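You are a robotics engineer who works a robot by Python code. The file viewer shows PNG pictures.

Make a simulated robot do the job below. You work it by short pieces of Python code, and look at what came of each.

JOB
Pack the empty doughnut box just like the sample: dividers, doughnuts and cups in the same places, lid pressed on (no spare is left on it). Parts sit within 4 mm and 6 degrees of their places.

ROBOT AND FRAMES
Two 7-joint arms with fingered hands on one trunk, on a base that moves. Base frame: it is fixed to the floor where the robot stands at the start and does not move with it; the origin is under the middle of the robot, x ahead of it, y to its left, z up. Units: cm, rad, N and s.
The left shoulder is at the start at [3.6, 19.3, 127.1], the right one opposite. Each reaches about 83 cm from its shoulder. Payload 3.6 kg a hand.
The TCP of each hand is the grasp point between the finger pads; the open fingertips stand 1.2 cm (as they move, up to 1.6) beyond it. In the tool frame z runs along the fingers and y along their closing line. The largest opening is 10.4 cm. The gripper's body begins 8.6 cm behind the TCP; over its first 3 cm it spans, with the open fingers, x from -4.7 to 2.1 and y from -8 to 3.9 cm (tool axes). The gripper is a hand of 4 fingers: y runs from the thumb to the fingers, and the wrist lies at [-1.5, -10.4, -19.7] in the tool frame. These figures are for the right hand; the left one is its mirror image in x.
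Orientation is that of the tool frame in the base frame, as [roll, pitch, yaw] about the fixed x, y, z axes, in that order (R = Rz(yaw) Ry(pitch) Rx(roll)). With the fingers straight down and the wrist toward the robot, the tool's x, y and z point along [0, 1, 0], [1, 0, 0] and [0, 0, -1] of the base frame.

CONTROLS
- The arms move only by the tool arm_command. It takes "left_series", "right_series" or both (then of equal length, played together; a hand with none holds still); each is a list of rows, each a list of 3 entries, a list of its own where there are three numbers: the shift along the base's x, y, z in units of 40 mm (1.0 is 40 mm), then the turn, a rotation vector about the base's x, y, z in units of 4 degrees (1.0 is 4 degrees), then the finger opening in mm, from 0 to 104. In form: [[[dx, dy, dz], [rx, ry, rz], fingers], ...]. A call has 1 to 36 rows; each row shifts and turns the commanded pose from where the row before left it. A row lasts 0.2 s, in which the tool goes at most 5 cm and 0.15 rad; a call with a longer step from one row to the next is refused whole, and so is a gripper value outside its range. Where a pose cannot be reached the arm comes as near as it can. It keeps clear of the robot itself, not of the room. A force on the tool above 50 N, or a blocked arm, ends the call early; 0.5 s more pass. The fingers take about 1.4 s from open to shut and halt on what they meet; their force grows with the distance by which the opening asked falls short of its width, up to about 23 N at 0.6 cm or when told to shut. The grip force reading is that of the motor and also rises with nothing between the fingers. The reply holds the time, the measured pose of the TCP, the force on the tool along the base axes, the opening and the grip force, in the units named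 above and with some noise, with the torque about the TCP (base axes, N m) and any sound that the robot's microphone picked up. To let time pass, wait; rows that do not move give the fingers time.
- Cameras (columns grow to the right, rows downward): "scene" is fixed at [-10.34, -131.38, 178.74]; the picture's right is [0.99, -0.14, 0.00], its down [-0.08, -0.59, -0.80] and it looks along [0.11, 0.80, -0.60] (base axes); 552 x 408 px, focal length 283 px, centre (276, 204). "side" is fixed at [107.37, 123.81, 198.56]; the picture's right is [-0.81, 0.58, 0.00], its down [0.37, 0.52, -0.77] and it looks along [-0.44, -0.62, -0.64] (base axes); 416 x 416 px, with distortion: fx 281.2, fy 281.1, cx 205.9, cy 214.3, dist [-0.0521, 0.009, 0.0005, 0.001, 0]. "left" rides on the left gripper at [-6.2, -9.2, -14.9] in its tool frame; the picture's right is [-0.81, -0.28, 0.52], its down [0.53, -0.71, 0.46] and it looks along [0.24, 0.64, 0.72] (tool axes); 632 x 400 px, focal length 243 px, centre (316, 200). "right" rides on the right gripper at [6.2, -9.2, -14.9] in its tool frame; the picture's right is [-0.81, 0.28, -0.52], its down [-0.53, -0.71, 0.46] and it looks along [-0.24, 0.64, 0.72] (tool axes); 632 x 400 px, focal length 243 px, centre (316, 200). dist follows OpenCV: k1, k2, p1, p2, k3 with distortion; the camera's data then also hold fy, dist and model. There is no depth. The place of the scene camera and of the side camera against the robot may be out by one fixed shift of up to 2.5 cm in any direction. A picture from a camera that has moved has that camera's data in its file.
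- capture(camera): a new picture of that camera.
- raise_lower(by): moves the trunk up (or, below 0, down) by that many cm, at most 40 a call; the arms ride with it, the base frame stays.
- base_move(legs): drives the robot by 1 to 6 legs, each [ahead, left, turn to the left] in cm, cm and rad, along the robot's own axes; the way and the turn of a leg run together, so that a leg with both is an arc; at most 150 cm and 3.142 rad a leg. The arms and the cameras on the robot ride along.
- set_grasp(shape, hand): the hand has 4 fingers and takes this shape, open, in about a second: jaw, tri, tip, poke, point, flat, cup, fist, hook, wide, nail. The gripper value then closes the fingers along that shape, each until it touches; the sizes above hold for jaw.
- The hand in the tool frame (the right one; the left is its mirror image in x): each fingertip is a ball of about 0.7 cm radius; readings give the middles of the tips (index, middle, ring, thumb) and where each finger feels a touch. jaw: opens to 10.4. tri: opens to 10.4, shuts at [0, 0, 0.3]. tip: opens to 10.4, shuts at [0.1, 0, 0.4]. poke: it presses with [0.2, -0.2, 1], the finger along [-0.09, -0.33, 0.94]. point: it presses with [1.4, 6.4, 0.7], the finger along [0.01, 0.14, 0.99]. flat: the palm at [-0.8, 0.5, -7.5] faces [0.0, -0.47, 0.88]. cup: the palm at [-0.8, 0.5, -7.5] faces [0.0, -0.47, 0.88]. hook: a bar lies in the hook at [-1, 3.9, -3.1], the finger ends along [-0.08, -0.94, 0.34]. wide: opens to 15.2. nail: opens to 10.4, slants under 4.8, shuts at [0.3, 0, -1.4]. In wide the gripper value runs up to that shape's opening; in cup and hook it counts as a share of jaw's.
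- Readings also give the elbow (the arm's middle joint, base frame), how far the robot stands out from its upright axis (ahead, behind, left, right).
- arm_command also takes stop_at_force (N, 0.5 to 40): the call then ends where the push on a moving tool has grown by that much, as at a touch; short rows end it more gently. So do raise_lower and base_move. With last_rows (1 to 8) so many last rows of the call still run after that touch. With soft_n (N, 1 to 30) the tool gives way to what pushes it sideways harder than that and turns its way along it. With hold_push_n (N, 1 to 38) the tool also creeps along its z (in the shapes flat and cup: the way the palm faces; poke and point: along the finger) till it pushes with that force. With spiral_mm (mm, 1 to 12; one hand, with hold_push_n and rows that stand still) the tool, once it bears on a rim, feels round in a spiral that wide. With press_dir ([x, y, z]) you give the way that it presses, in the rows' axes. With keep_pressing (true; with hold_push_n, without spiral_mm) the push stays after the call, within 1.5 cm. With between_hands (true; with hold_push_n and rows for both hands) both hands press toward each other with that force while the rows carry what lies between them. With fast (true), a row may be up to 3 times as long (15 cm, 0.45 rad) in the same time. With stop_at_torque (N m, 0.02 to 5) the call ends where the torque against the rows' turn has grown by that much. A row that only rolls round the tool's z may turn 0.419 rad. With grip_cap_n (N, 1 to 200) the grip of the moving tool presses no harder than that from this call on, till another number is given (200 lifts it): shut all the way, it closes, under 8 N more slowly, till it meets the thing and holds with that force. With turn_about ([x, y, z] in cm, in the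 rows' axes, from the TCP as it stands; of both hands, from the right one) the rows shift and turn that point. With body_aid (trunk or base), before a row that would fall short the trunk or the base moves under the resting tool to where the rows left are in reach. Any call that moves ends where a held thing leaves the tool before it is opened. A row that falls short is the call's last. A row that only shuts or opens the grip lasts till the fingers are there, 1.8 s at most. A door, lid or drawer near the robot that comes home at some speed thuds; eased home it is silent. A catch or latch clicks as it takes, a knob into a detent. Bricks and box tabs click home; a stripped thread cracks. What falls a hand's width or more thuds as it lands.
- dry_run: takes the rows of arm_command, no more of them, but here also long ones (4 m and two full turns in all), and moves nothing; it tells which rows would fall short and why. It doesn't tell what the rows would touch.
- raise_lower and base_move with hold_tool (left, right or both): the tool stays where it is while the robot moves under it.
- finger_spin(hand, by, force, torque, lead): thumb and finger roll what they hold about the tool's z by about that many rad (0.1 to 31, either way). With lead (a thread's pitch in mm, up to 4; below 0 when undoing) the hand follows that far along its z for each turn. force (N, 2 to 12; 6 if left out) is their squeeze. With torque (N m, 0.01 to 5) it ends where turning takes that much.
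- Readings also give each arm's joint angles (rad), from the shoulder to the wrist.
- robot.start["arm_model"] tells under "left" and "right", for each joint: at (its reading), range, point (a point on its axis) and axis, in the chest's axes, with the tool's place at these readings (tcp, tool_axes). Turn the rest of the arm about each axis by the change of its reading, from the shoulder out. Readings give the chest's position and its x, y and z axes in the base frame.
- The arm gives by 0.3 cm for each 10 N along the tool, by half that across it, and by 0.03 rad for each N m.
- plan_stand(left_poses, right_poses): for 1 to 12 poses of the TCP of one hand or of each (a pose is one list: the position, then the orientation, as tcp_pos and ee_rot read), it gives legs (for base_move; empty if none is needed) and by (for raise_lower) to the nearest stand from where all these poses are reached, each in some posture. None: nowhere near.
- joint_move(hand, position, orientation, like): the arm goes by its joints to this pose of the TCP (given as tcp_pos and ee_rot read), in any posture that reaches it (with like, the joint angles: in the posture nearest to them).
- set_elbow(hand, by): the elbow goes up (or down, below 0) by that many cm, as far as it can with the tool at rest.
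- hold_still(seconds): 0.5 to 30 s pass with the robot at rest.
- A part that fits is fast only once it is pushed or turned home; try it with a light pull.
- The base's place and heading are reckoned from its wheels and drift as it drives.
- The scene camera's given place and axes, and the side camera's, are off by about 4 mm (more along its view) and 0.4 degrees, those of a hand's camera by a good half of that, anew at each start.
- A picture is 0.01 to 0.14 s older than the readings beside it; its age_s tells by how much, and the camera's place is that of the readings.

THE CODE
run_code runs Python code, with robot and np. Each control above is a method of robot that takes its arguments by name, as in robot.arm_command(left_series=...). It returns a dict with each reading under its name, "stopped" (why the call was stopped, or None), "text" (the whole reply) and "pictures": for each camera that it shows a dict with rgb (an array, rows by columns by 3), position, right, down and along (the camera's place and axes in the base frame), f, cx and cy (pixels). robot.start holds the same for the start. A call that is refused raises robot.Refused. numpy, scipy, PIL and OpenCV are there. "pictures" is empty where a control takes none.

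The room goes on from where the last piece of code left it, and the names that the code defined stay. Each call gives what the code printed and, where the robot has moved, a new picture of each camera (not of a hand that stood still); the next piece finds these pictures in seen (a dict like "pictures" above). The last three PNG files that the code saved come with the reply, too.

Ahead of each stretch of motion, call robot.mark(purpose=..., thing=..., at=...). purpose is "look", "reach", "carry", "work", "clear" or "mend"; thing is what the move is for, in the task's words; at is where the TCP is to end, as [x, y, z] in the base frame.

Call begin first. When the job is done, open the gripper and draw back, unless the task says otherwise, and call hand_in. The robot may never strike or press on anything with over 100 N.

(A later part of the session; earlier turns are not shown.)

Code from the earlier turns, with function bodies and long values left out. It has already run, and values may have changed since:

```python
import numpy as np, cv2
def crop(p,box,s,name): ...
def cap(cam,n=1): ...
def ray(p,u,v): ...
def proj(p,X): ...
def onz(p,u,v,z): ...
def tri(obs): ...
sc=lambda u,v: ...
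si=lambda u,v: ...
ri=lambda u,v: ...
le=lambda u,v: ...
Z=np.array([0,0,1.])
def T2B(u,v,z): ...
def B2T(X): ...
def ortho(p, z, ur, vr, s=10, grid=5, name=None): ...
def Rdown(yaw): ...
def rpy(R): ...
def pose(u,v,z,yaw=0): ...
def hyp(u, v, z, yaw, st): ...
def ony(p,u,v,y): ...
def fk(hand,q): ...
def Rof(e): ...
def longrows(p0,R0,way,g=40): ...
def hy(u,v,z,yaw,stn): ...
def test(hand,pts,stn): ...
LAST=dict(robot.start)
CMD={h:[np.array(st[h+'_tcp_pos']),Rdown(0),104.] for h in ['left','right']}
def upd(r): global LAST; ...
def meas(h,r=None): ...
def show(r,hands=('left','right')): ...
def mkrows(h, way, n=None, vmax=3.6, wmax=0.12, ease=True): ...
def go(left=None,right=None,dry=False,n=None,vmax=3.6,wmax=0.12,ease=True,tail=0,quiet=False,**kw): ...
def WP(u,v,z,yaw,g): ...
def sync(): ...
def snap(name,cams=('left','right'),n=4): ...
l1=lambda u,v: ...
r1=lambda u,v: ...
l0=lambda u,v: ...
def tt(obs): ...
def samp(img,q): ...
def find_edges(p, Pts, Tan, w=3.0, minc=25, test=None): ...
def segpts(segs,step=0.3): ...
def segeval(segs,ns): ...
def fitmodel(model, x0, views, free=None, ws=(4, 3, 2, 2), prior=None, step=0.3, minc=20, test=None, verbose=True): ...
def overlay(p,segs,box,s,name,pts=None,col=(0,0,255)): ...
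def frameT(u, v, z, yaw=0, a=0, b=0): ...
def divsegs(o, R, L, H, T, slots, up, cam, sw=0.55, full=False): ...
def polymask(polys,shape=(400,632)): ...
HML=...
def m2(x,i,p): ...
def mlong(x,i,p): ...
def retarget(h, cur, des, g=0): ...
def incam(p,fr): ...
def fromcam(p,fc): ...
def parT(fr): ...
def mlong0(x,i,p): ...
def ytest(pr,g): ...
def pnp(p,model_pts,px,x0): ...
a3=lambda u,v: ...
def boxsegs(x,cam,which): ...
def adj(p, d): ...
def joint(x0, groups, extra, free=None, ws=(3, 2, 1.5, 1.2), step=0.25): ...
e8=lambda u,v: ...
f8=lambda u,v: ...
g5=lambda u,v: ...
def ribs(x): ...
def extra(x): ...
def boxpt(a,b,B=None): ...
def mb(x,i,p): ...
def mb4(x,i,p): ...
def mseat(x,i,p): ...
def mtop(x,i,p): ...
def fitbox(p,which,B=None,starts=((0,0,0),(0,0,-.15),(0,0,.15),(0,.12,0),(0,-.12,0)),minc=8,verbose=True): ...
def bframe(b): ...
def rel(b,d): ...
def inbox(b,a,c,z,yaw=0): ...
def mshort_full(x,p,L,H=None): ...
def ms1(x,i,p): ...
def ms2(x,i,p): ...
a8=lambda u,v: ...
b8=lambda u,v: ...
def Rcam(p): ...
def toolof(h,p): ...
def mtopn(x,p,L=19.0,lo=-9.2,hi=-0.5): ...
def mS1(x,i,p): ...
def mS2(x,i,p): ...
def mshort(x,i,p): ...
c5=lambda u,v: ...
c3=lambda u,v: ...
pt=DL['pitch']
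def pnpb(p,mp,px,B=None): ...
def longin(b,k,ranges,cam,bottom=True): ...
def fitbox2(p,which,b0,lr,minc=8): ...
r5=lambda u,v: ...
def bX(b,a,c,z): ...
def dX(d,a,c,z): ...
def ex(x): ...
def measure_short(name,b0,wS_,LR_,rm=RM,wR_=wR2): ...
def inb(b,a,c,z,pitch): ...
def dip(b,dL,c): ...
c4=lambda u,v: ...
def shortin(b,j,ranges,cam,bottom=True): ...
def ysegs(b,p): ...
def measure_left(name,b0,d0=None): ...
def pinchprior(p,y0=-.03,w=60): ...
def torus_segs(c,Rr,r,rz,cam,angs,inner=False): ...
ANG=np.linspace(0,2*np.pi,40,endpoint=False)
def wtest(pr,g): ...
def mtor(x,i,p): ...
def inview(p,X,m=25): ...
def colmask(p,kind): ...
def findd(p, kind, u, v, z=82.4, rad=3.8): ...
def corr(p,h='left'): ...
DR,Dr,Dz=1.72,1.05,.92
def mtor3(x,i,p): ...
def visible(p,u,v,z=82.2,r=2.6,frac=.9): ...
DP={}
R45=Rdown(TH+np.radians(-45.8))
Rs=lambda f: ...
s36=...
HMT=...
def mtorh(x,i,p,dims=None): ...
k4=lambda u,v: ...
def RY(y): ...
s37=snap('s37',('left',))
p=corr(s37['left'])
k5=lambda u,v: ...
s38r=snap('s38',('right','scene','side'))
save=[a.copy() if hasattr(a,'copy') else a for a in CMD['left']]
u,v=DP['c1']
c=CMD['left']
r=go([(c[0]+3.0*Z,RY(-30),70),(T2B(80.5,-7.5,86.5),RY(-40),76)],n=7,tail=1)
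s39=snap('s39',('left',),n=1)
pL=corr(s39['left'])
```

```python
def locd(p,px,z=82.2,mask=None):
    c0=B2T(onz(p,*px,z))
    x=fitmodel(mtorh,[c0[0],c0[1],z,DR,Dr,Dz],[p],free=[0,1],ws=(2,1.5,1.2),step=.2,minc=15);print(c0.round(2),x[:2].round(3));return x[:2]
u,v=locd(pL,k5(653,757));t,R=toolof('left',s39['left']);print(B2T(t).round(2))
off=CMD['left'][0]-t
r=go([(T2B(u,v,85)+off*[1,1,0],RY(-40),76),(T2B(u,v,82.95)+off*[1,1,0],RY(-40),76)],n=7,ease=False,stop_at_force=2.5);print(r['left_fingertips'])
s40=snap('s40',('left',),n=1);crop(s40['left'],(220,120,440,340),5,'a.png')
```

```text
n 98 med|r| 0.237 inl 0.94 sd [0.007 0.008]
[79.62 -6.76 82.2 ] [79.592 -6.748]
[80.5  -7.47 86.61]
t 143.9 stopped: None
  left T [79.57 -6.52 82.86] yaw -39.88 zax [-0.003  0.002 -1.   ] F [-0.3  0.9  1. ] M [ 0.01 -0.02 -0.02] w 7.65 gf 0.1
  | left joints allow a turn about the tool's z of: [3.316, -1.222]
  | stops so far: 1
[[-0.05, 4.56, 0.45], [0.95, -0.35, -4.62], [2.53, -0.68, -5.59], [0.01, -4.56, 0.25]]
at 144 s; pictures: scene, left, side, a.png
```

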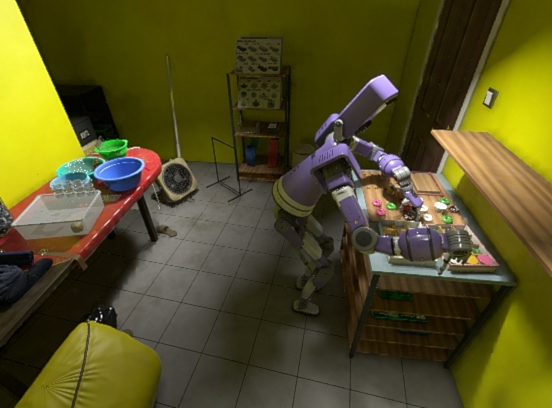

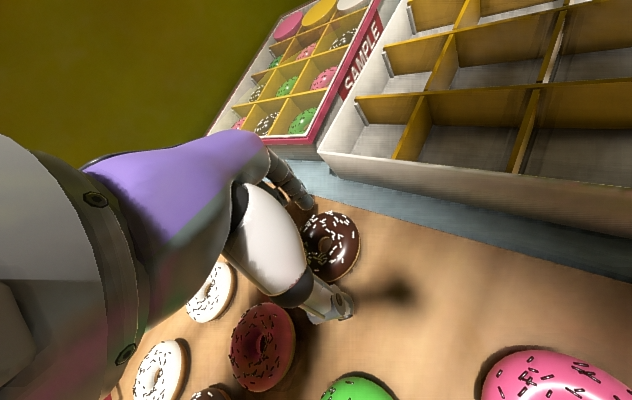

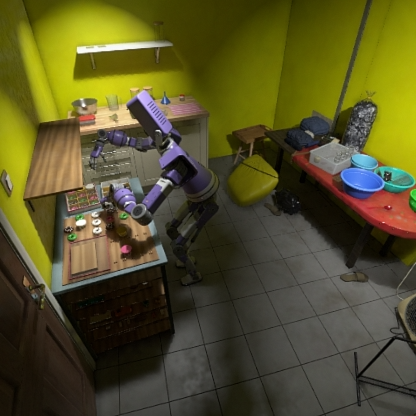

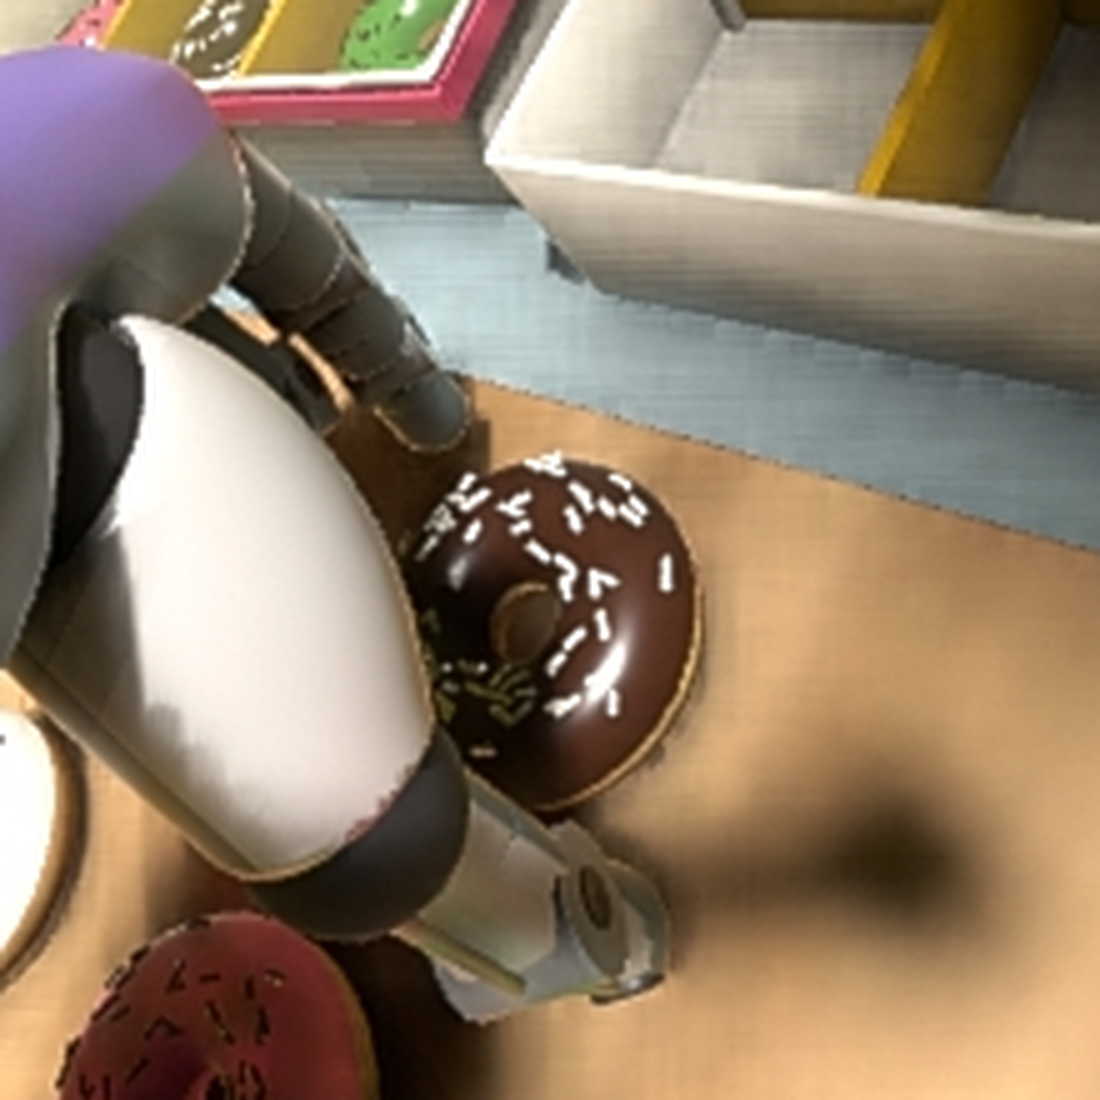

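```python
pL=corr(s40['left']);pL['mask']=polymask([[(0,125),(260,125),(275,145),(316,200),(300,212),(298,225),(310,262),(345,285),(357,310),(345,325),(310,326),(270,300),(225,255),(205,280),(150,330),(120,400),(0,400)]])
u,v=locd(pL,k5(528,622));t,R=toolof('left',s40['left']);dt=R.T@(T2B(u,v,82.2)-t);print('in tool',dt.round(2))
if abs(dt[0])<.35:
    r=upd(robot.arm_command(left_series=[[[0,0,0],[0,0,0],0]],grip_cap_n=4));CMD['left'][2]=0;show(r,['left']);print(r['left_fingertips'])
    s41=snap('s41',('left',),n=1);crop(s41['left'],(220,120,440,340),5,'a.png')
```

```text
n 85 med|r| 0.46 inl 0.67 sd [0.011 0.01 ]
[79.61 -6.82 82.2 ] [79.625 -6.832]
in tool [-0.08  0.22  0.75]
t 145.8 stopped: None
  left T [79.57 -6.53 82.91] yaw -39.88 zax [-0.001  0.002 -1.   ] F [-0.   0.4  1.8] M [ 0.02  0.01 -0.01] w 4.75 gf 3.5
  | left_touch: [[0.03, 2.56, 0.69], -, -, [0.03, -2.74, 0.66]]
  | left joints allow a turn about the tool's z of: [3.316, -1.222]
  | stops so far: 1
[[0.01, 2.91, 0.39], [0.83, -0.36, -5.25], [2.51, -0.76, -6.09], [-0.03, -3.32, 0.28]]
at 146 s; pictures: scene, left, side, a.png
```

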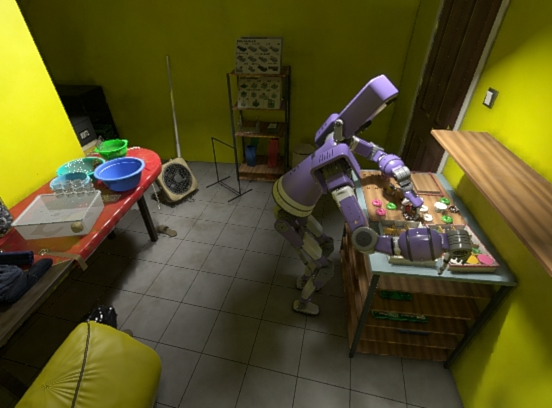

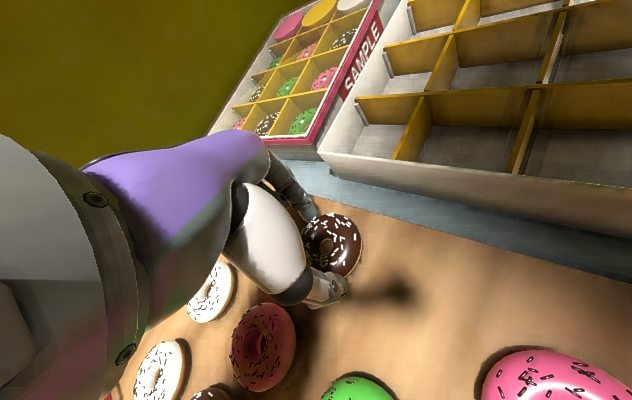

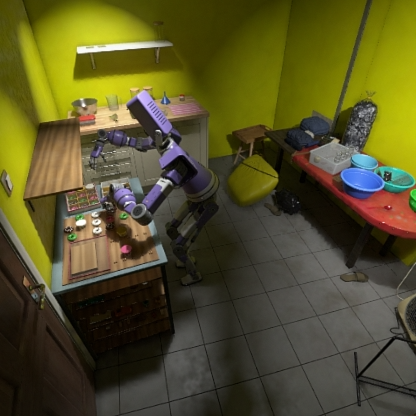

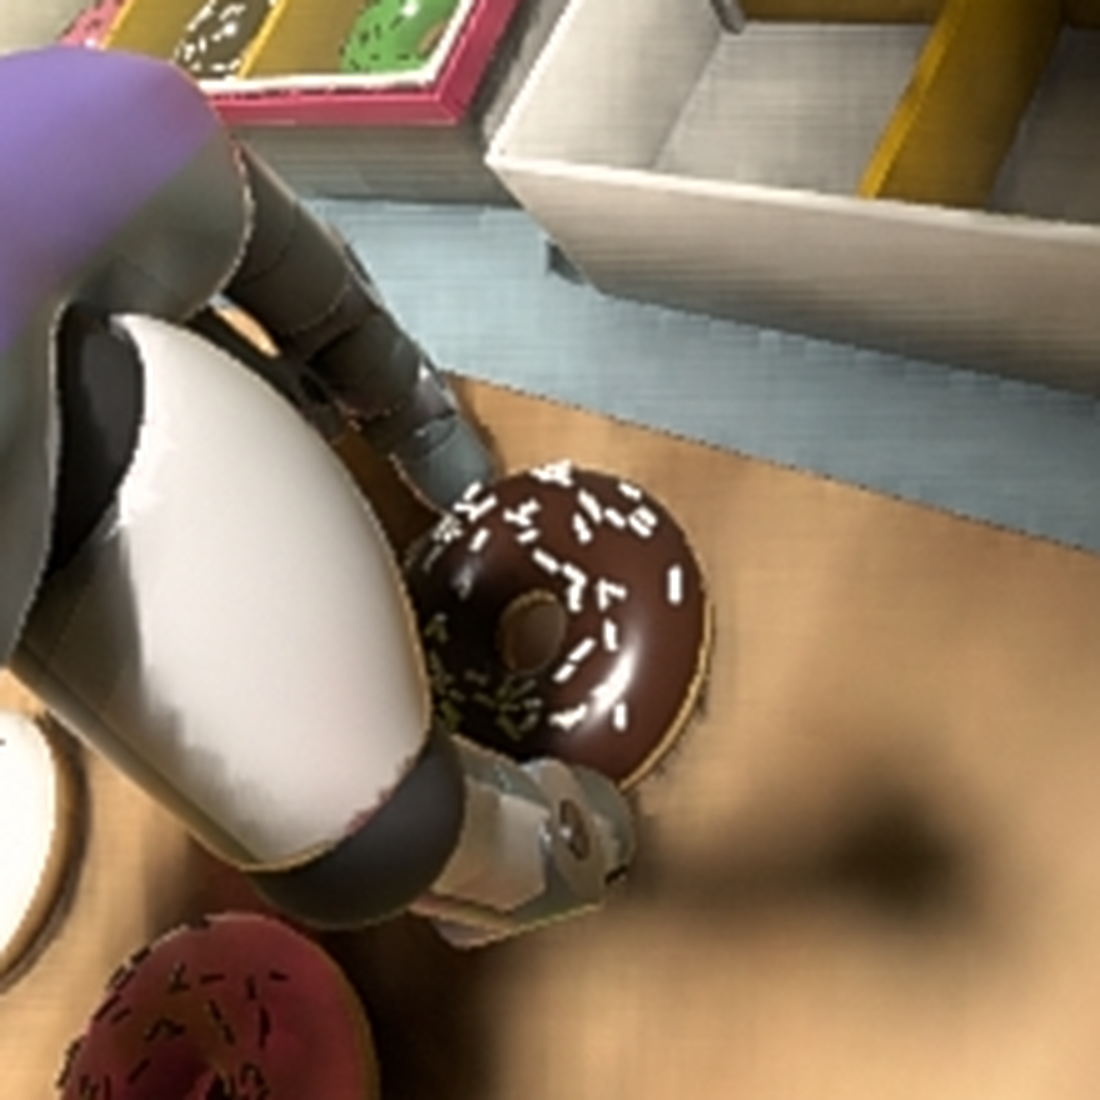

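```python
robot.mark(purpose='carry',thing='chocolate doughnut',at=[float(a) for a in T2B(72.8,-16.6,84.6)])
c=CMD['left']
r=go([(c[0]+4.5*Z,c[1],0)],n=6);print(r['left_fingertips'])
s42=snap('s42',n=1);crop(s42['left'],(220,120,440,340),5,'a.png');crop(s42['right'],(60,0,320,100),5,'b.png')
```

```text
t 147.1 stopped: stopped in row 4 (left hand): the held thing left the tool; the commanded pose is now the measured one
  left T [79.5  -6.58 84.87] yaw -39.88 zax [-0.002  0.003 -1.   ] F [0.3 0.4 0.1] M [ 0.03 -0.02 -0.02] w 2.26 gf 0.1
  | left joints allow a turn about the tool's z of: [3.316, -2.269]
  | stops so far: 1
  | stopped in row 4 (left hand): the held thing left the tool; the commanded pose is now the measured one
[[-0.03, 1.83, 0.47], [0.88, -0.39, -4.76], [2.55, -0.72, -5.62], [0.0, -2.31, 0.28]]
at 148 s; pictures: scene, left, side, a.png, b.png
```

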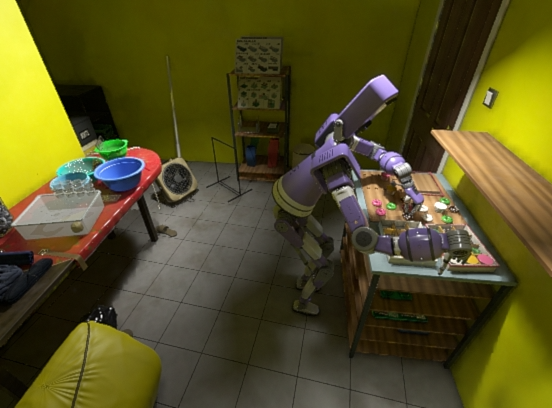

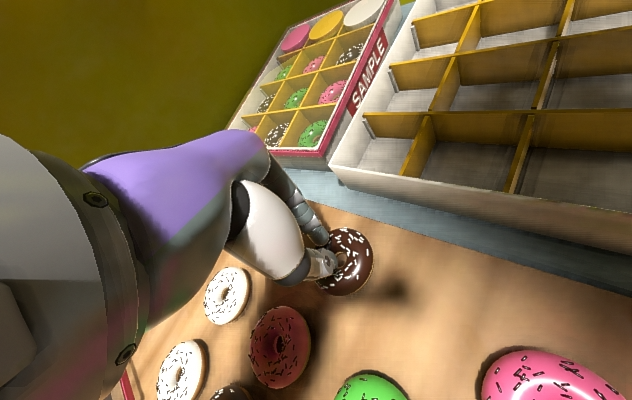

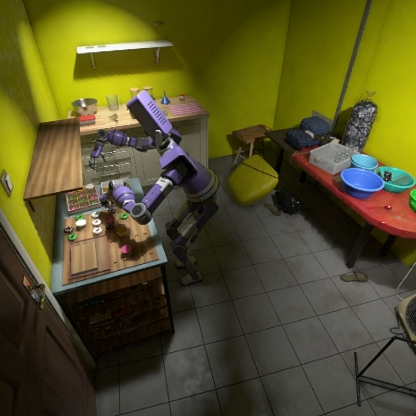

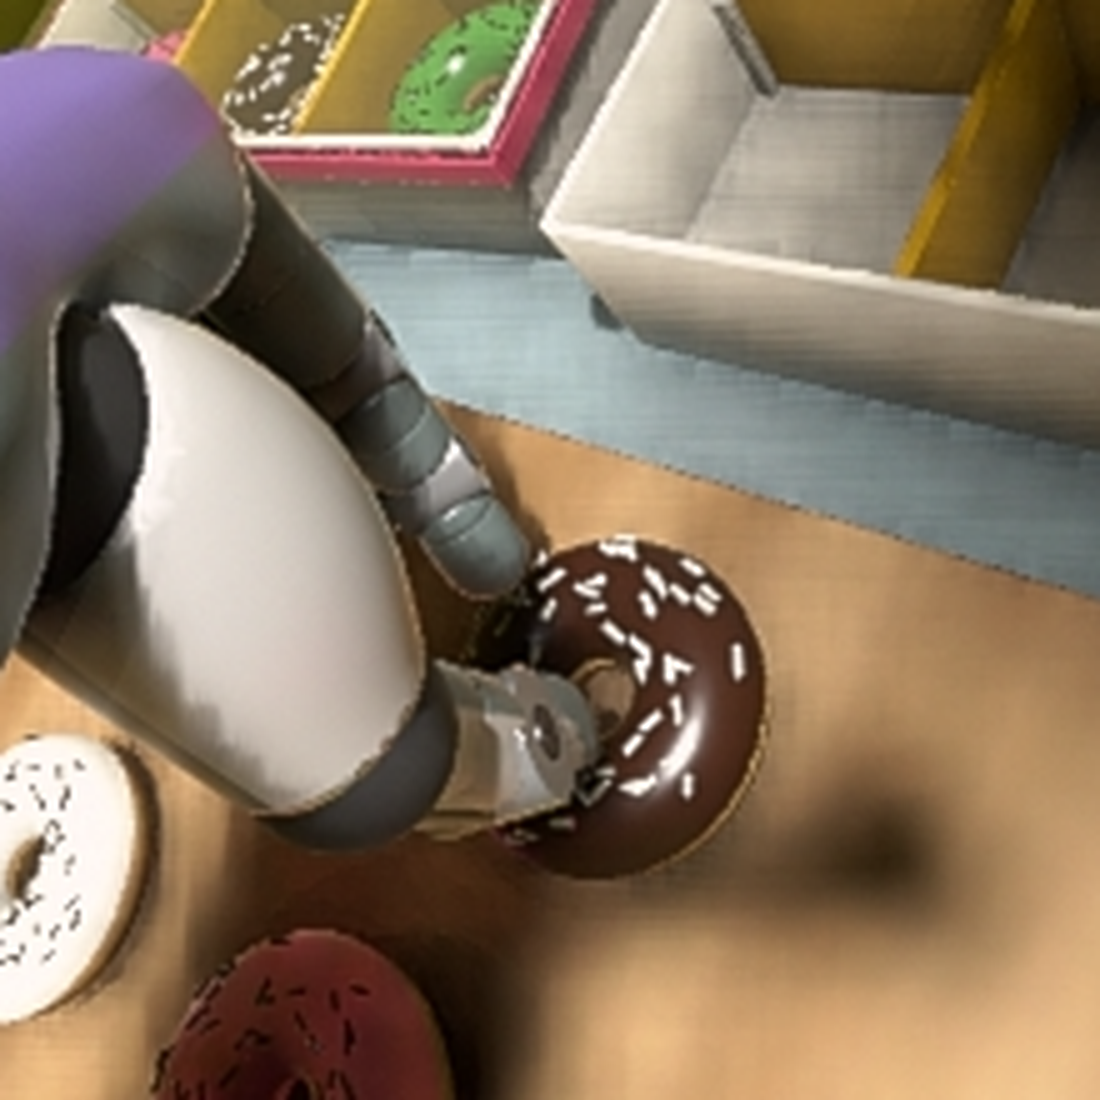

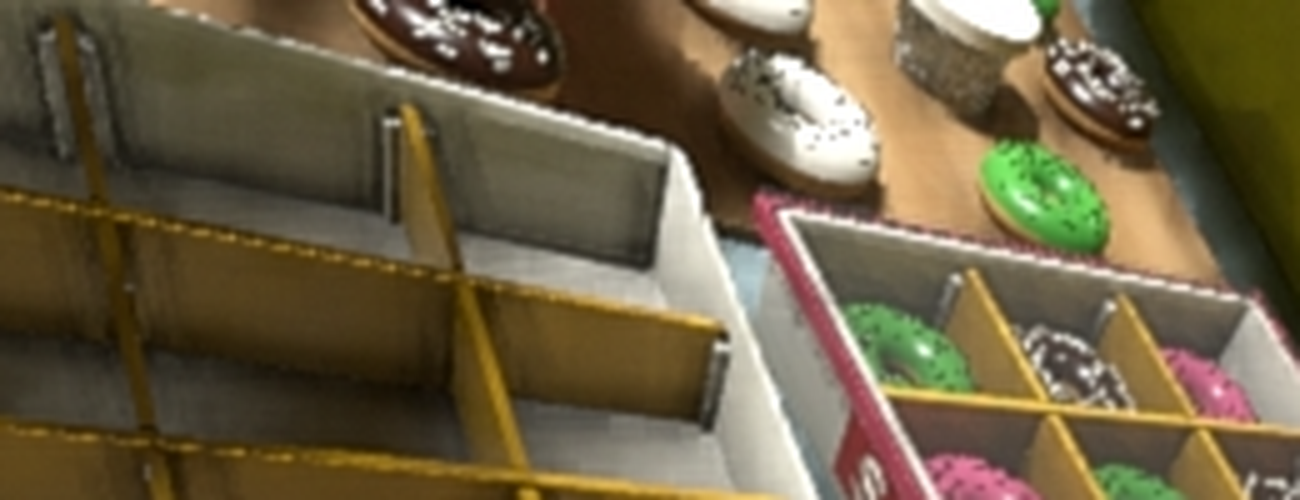

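```python
robot.mark(purpose='mend',thing='chocolate doughnut',at=[float(a) for a in T2B(79.5,-6.7,82.2)])
pL=corr(s42['left']);pL['mask']=HML
c0=B2T(onz(pL,*k5(603,695),82.0));print(c0)
x=fitmodel(lambda x,i,p:torus_segs(T2B(*x[:3]),1.73,1.06,.82,p['position'],ANG),[c0[0],c0[1],82.0],[pL],free=[0,1],ws=(2,1.5,1.2),step=.2,minc=15);print(x)
u,v=x[:2]
CMD['left'][1]=RY(-40)
upd(robot.arm_command(left_series=[[[0,0,0],[0,0,0],72]]));CMD['left'][2]=72;print(LAST['left_fingertips'])
r=go([(T2B(u,v-.05,84.0),RY(-40),72),(T2B(u,v-.05,81.9),RY(-40),72)],n=8,ease=False,stop_at_force=2);print(r['left_fingertips'])
s43=snap('s43',('left',),n=1);crop(s43['left'],(220,120,440,340),5,'a.png');print(B2T(toolof('left',s43['left'])[0]))
```

```text
[79.19000418 -6.38238425 82.        ]
n 44 med|r| 0.353 inl 0.91 sd [0.011 0.012]
[79.20967586 -6.31051551 82.        ]
[[-0.01, 4.32, 0.41], [0.88, -0.39, -4.76], [2.55, -0.72, -5.62], [-0.03, -4.4, 0.3]]
t 150.8 stopped: None
  left T [79.26 -6.42 81.96] yaw -39.88 zax [-0.001  0.002 -1.   ] F [-0.1  0.6  1. ] M [-0.04  0.01  0.04] w 7.59 gf 0.0
  | left_touch: [[-0.31, 4.73, 1.21], -, -, -]
  | left joints allow a turn about the tool's z of: [3.316, -1.222]
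  | stops so far: 1
[[-0.01, 4.32, 0.41], [0.88, -0.39, -4.76], [2.55, -0.72, -5.62], [-0.03, -4.4, 0.3]]
[79.33897684 -6.54235535 81.99554159]
at 151 s; pictures: scene, left, side, a.png
```

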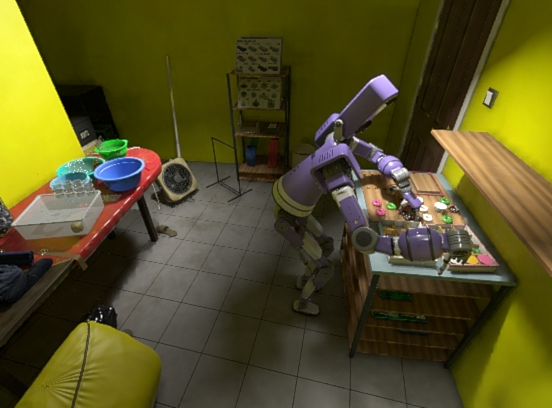

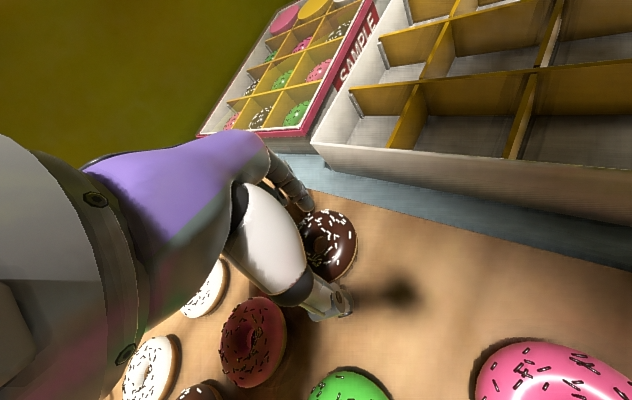

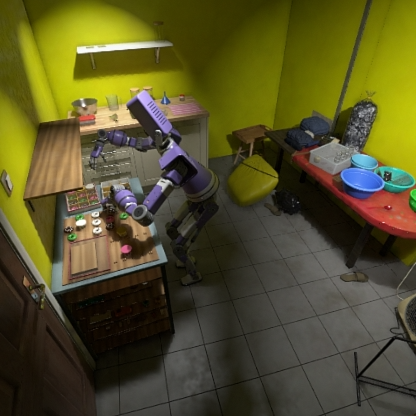

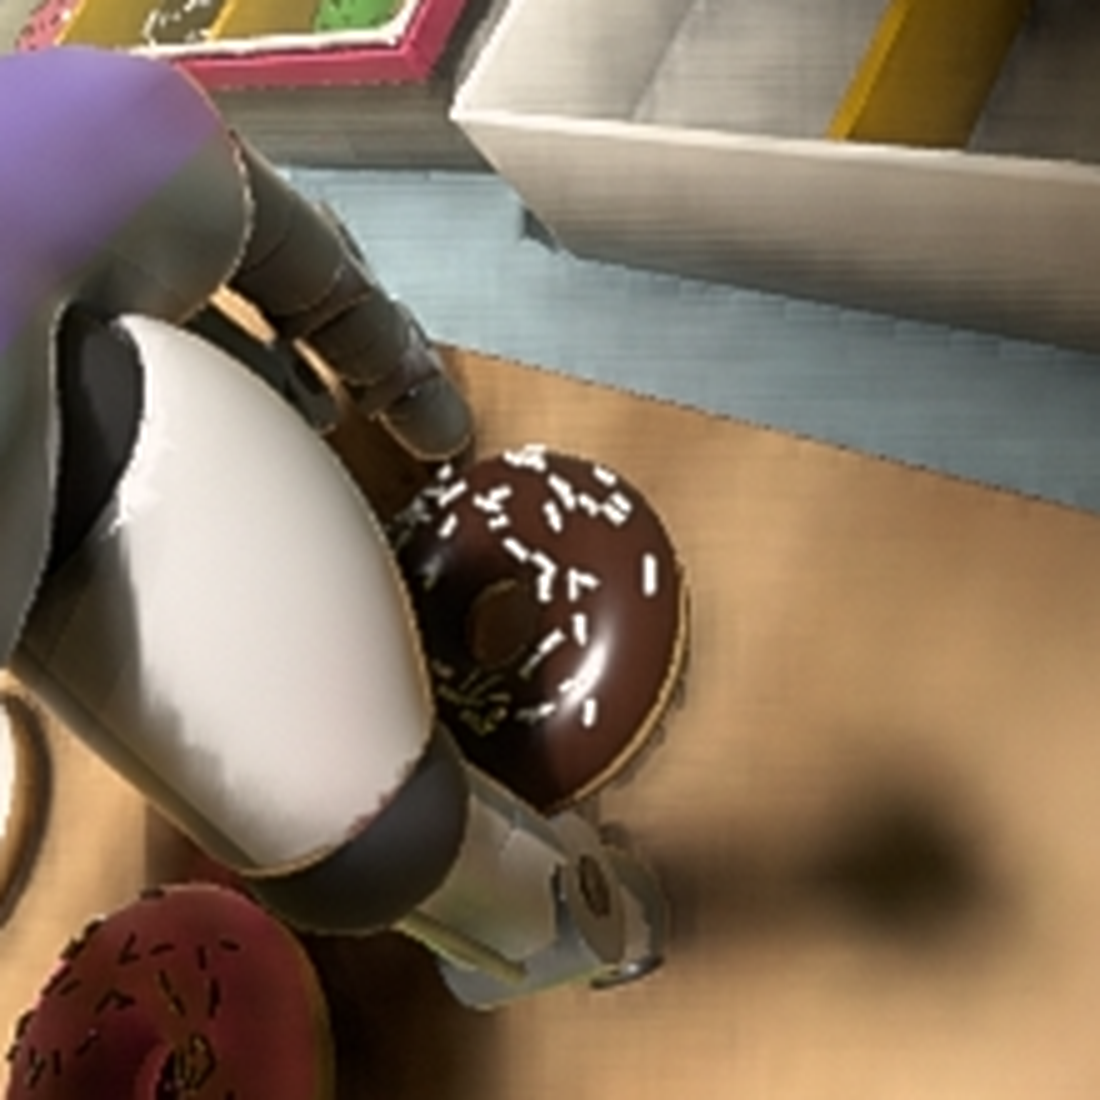

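```python
import inspect
o=snap('s0',('left','right','scene','side'),n=1)
crop(o['left'],(0,0,632,400),2,'a.png')
crop(o['right'],(0,0,632,400),2,'b.png')
p=o['scene']
print(proj(p,T2B(80,-10,81)))
crop(p,(300,130,480,270),6,'c.png')
```

```text
[409.41037209 225.93707812]
at 151 s; pictures: a.png, b.png, c.png
```

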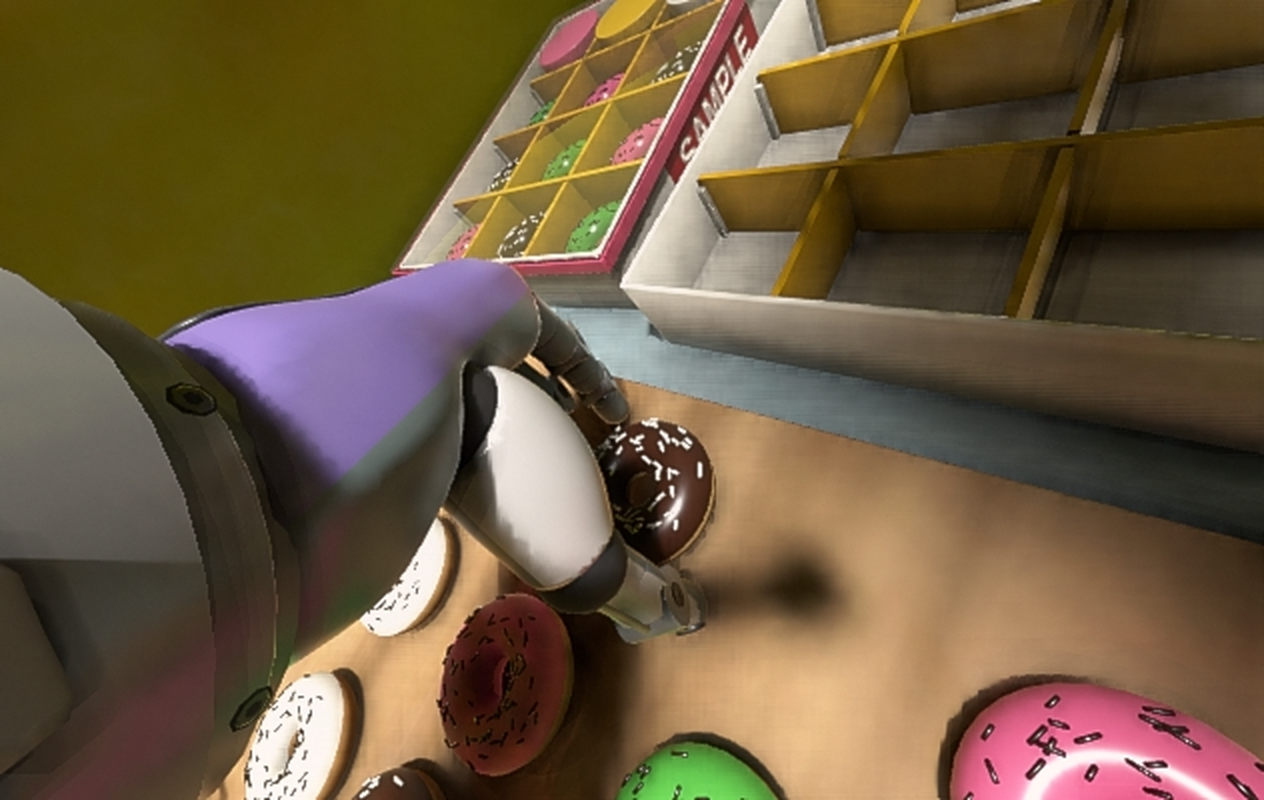

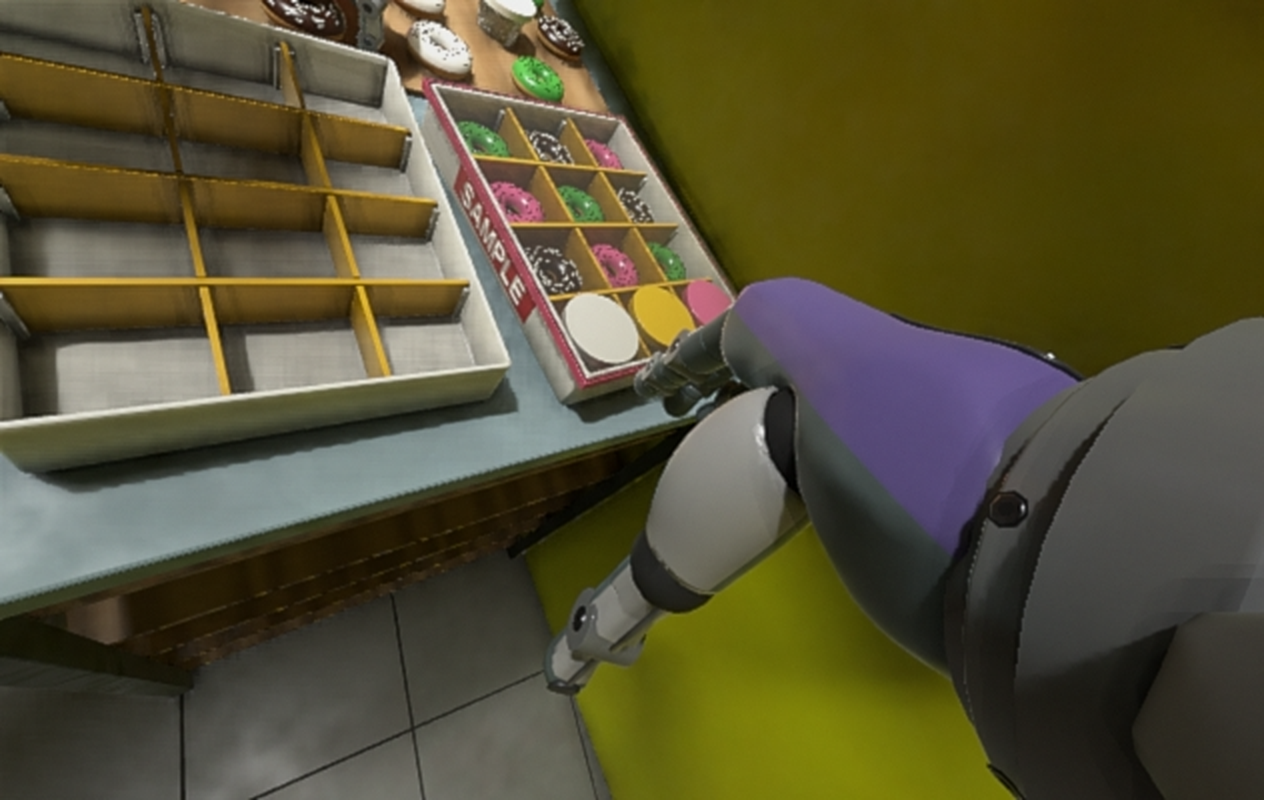

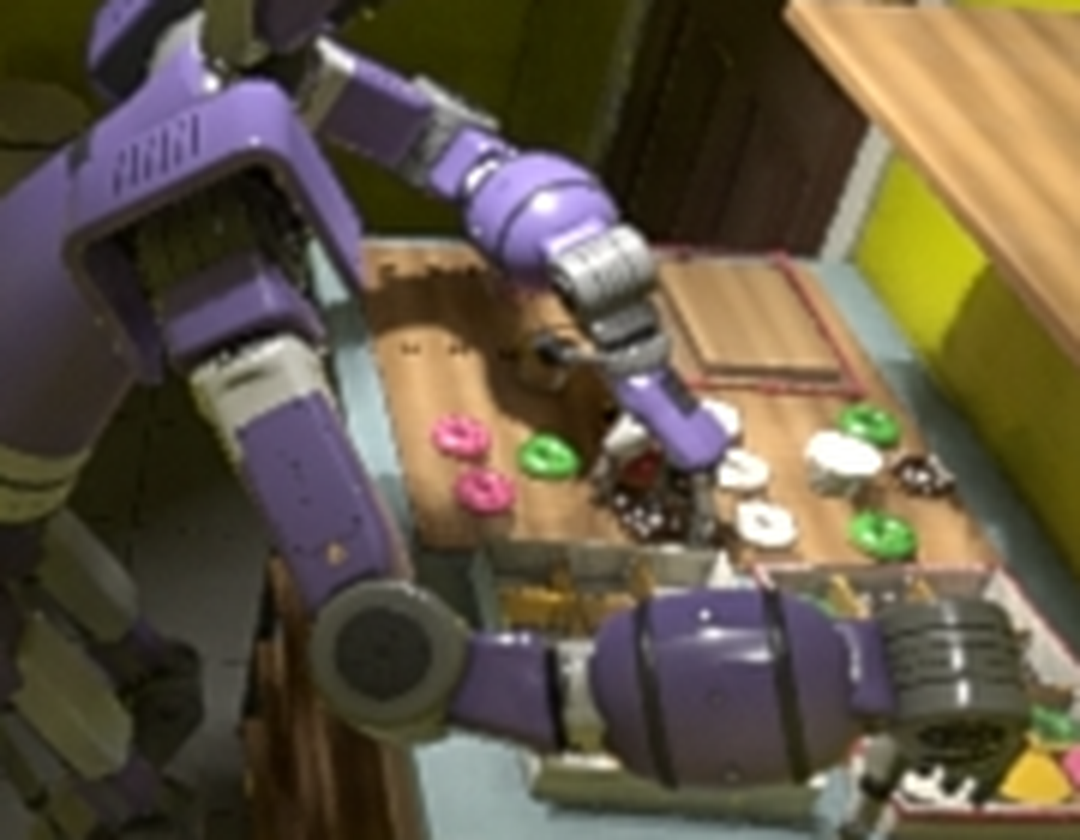

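```python
robot.mark(purpose='reach',thing='chocolate doughnut',at=list(T2B(79.26,-6.42,82.05)))
r=upd(robot.arm_command(left_series=[[[0,0,0.15/4],[0,0,0],66],[[0,0,0],[0,0,0],0]],grip_cap_n=4))
CMD['left'][0]=CMD['left'][0]+np.array([0,0,0.15]);CMD['left'][2]=0
show(r,['left']);print(r['left_fingertips'],r['left_touch'])
```

```text
t 152.6 stopped: None
  left T [79.29 -6.51 82.21] yaw -39.88 zax [-0.002  0.003 -1.   ] F [0.3 0.3 0.5] M [-0.01 -0.02  0.03] w 5.08 gf 4.1
  | left_touch: [[-0.01, 2.72, 0.41], -, -, [0.03, -2.62, 0.3]]
  | left joints allow a turn about the tool's z of: [3.316, -1.222]
  | stops so far: 1
[[-0.04, 3.23, 0.4], [0.8, -0.19, -4.95], [2.57, -0.67, -5.64], [-0.03, -3.46, 0.33]] [[-0.01, 2.72, 0.41], None, None, [0.03, -2.62, 0.3]]
at 153 s; pictures: scene, left, side
```

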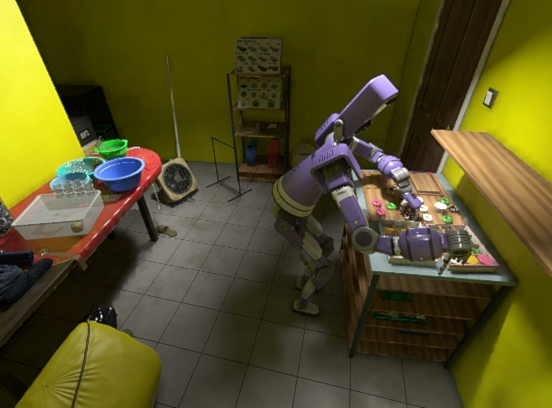

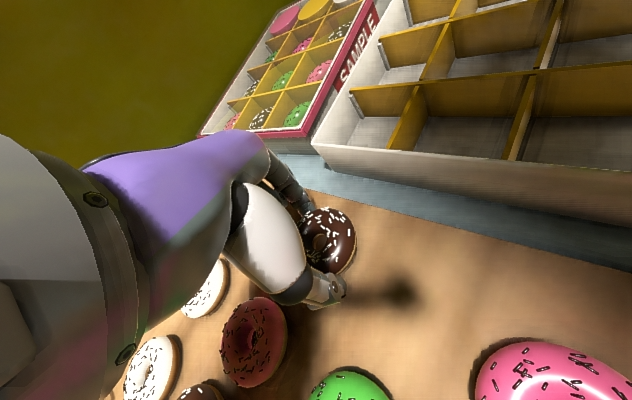

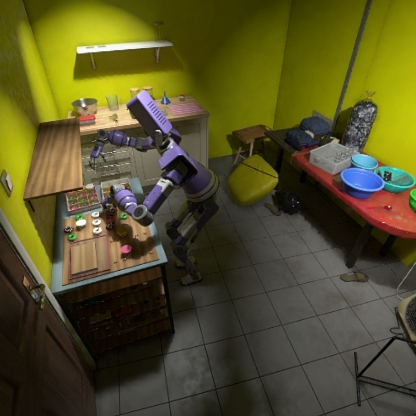

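```python
BC=np.array([72.64,-26.33]);BY=-0.8
def cell(i,j):
    # i: row -1 near,0,1 far ; j: column 0..3 from left
    a=i*6.47;c=(1.5-j)*6.47;y=np.radians(BY)
    return BC+np.array([a*np.cos(y)-c*np.sin(y),a*np.sin(y)+c*np.cos(y)])
c=cell(0,0);print(c)
robot.mark(purpose='carry',thing='chocolate doughnut',at=list(T2B(c[0],c[1],85.4)))
r=go(left=[WP(79.26,-6.42,85.0,-40,0),WP(78.6,-7.5,87.2,-41,0),WP(74,-14.8,87.6,-45,0),WP(c[0],c[1],86.8,-45.8,0)],vmax=2.5)
print(r['left_fingertips'],r['left_touch'])
o=snap('d1',n=1)
crop(o['left'],(166,100,466,350),4,'a.png')
crop(o['right'],(0,0,300,250),4,'b.png')
```

```text
[ 72.77550296 -16.625946  ]
t 155.1 stopped: None
  left T [ 72.79 -16.61  86.93] yaw -45.84 zax [ 0.001  0.003 -1.   ] F [ 0.2  0.1 -0.7] M [-0.01  0.01 -0.01] w 4.98 gf 4.7
  | left_touch: [[-0.09, 2.68, 0.42], -, -, [-0.03, -2.72, 0.33]]
  | left joints allow a turn about the tool's z of: [3.491, -0.873]
  | stops so far: 1
[[-0.04, 3.23, 0.4], [0.88, -0.23, -5.47], [2.43, -0.49, -6.15], [-0.01, -3.27, 0.31]] [[-0.09, 2.68, 0.42], None, None, [-0.03, -2.72, 0.33]]
at 155 s; pictures: scene, left, side, a.png, b.png
```

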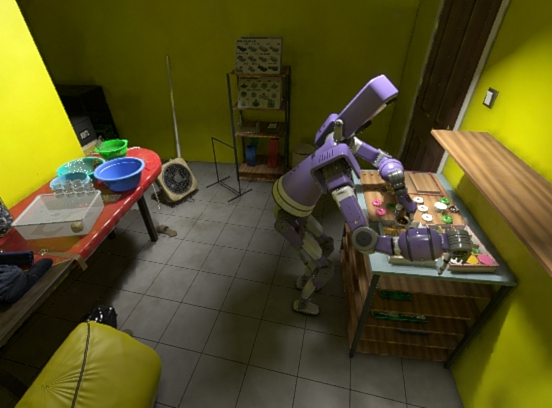

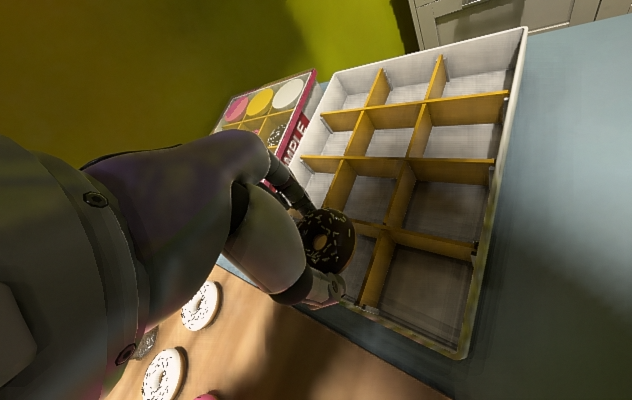

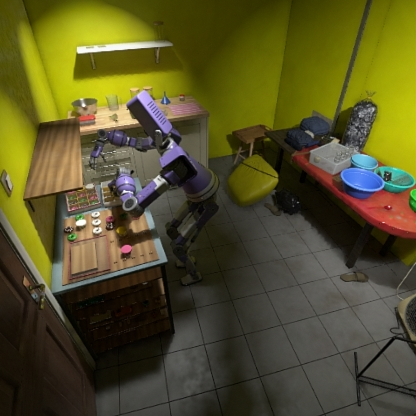

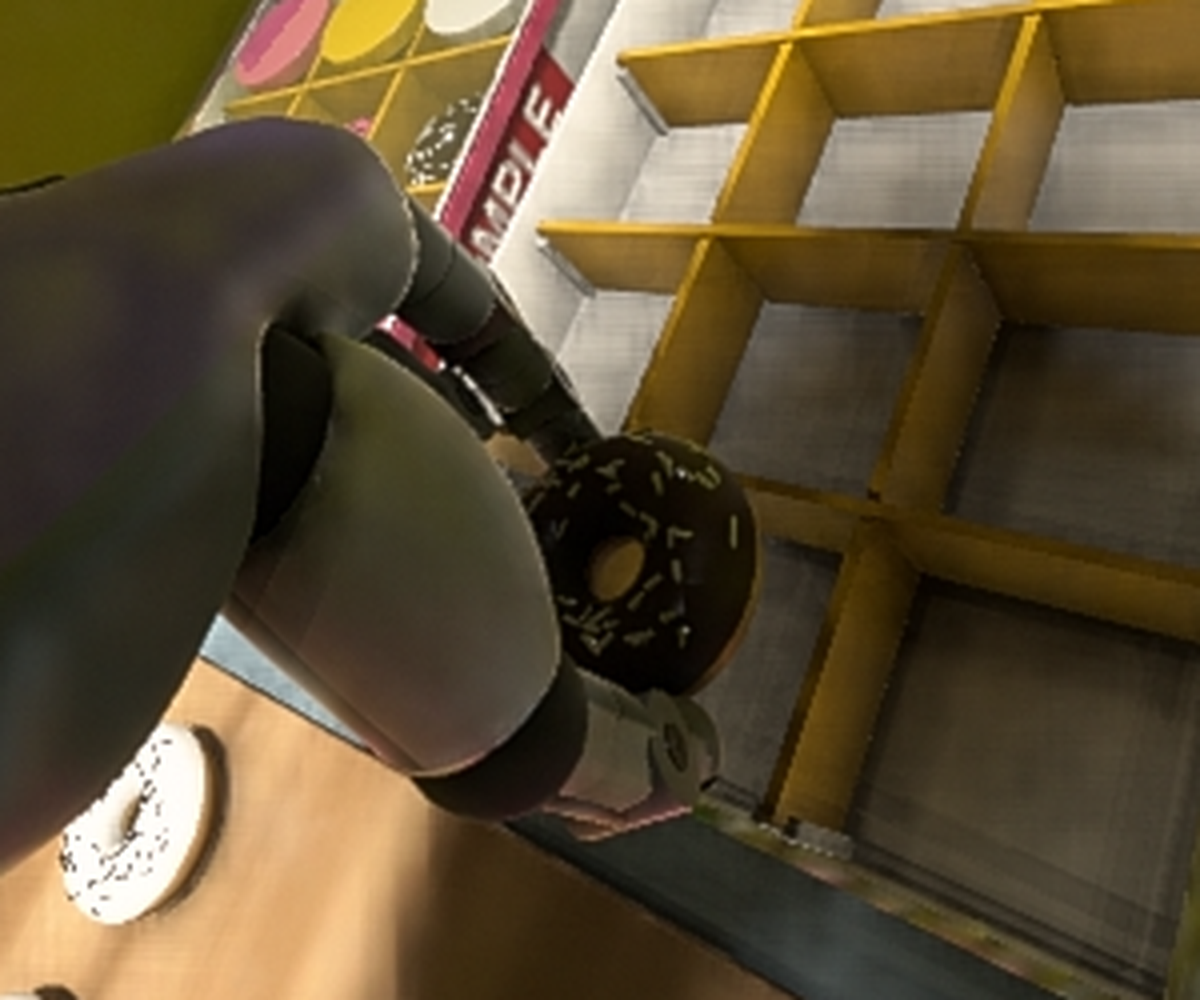

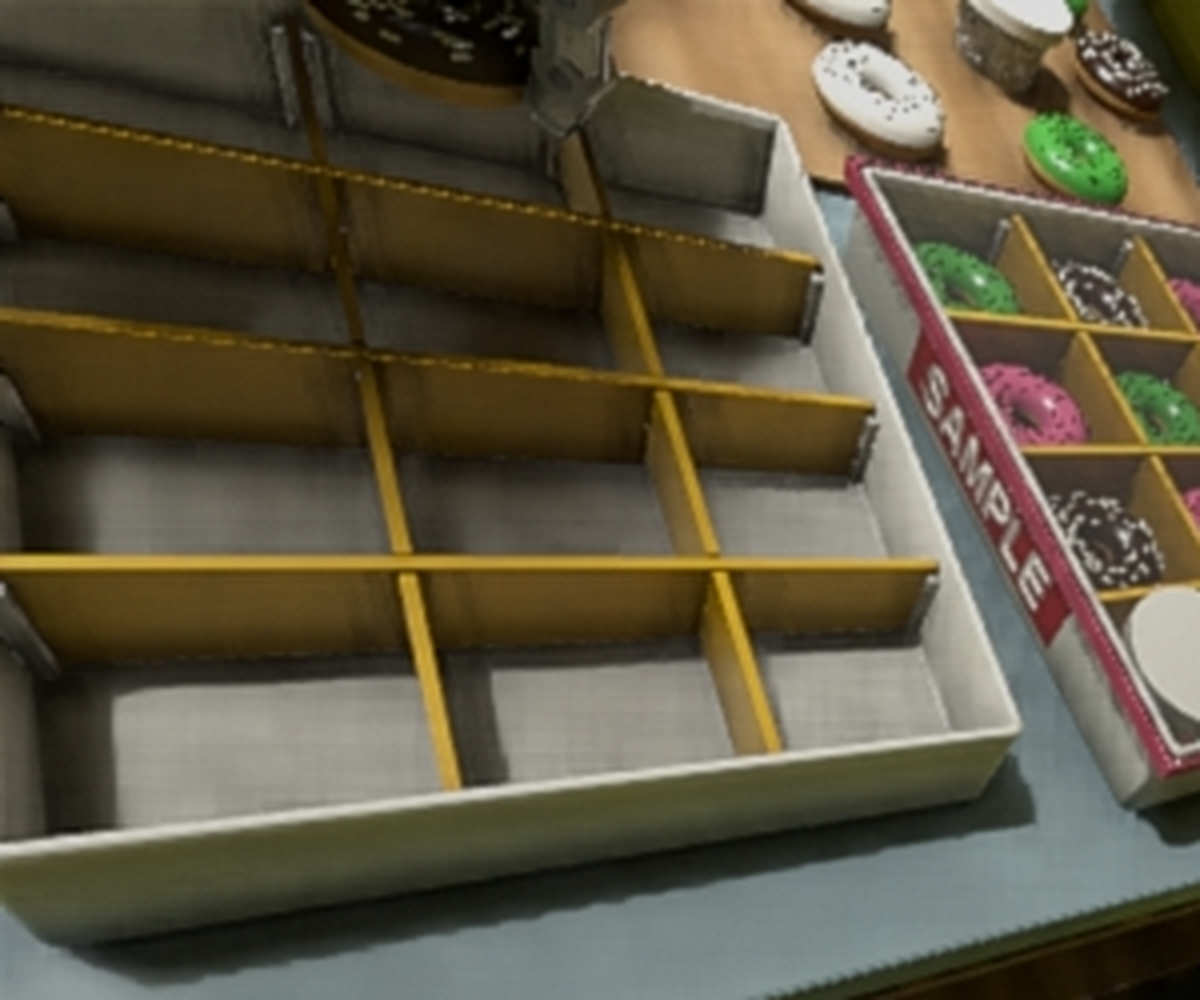

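```python
def boxX(a,c,z):
    y=np.radians(BY);return T2B(BC[0]+a*np.cos(y)-c*np.sin(y),BC[1]+a*np.sin(y)+c*np.cos(y),z)
def gridsegs(z=84.13,zr=84.62):
    S=[(boxX(a,-12.85,z),boxX(a,12.85,z)) for a in(-pt/2,pt/2)]+[(boxX(-9.65,c,z),boxX(9.65,c,z)) for c in(-pt,0,pt)]
    w,l=19.87/2,26.27/2
    S+=[(boxX(-w,-l,zr),boxX(-w,l,zr)),(boxX(w,-l,zr),boxX(w,l,zr)),(boxX(-w,-l,zr),boxX(w,-l,zr)),(boxX(-w,l,zr),boxX(w,l,zr))]
    return S
p=corr(o['left'])
t,R=toolof('left',o['left']);print(B2T(t))
D=t+R@np.array([-0.05,0,0.37])
overlay(p,gridsegs()+torus_segs(D,DR,Dr,Dz,p['position'],np.arange(0,6.28,.15)),(270,10,550,370),4,'a.png',pts=[D])
```

```text
[ 72.70704771 -16.5313659   86.9045322 ]
at 155 s; pictures: a.png
```

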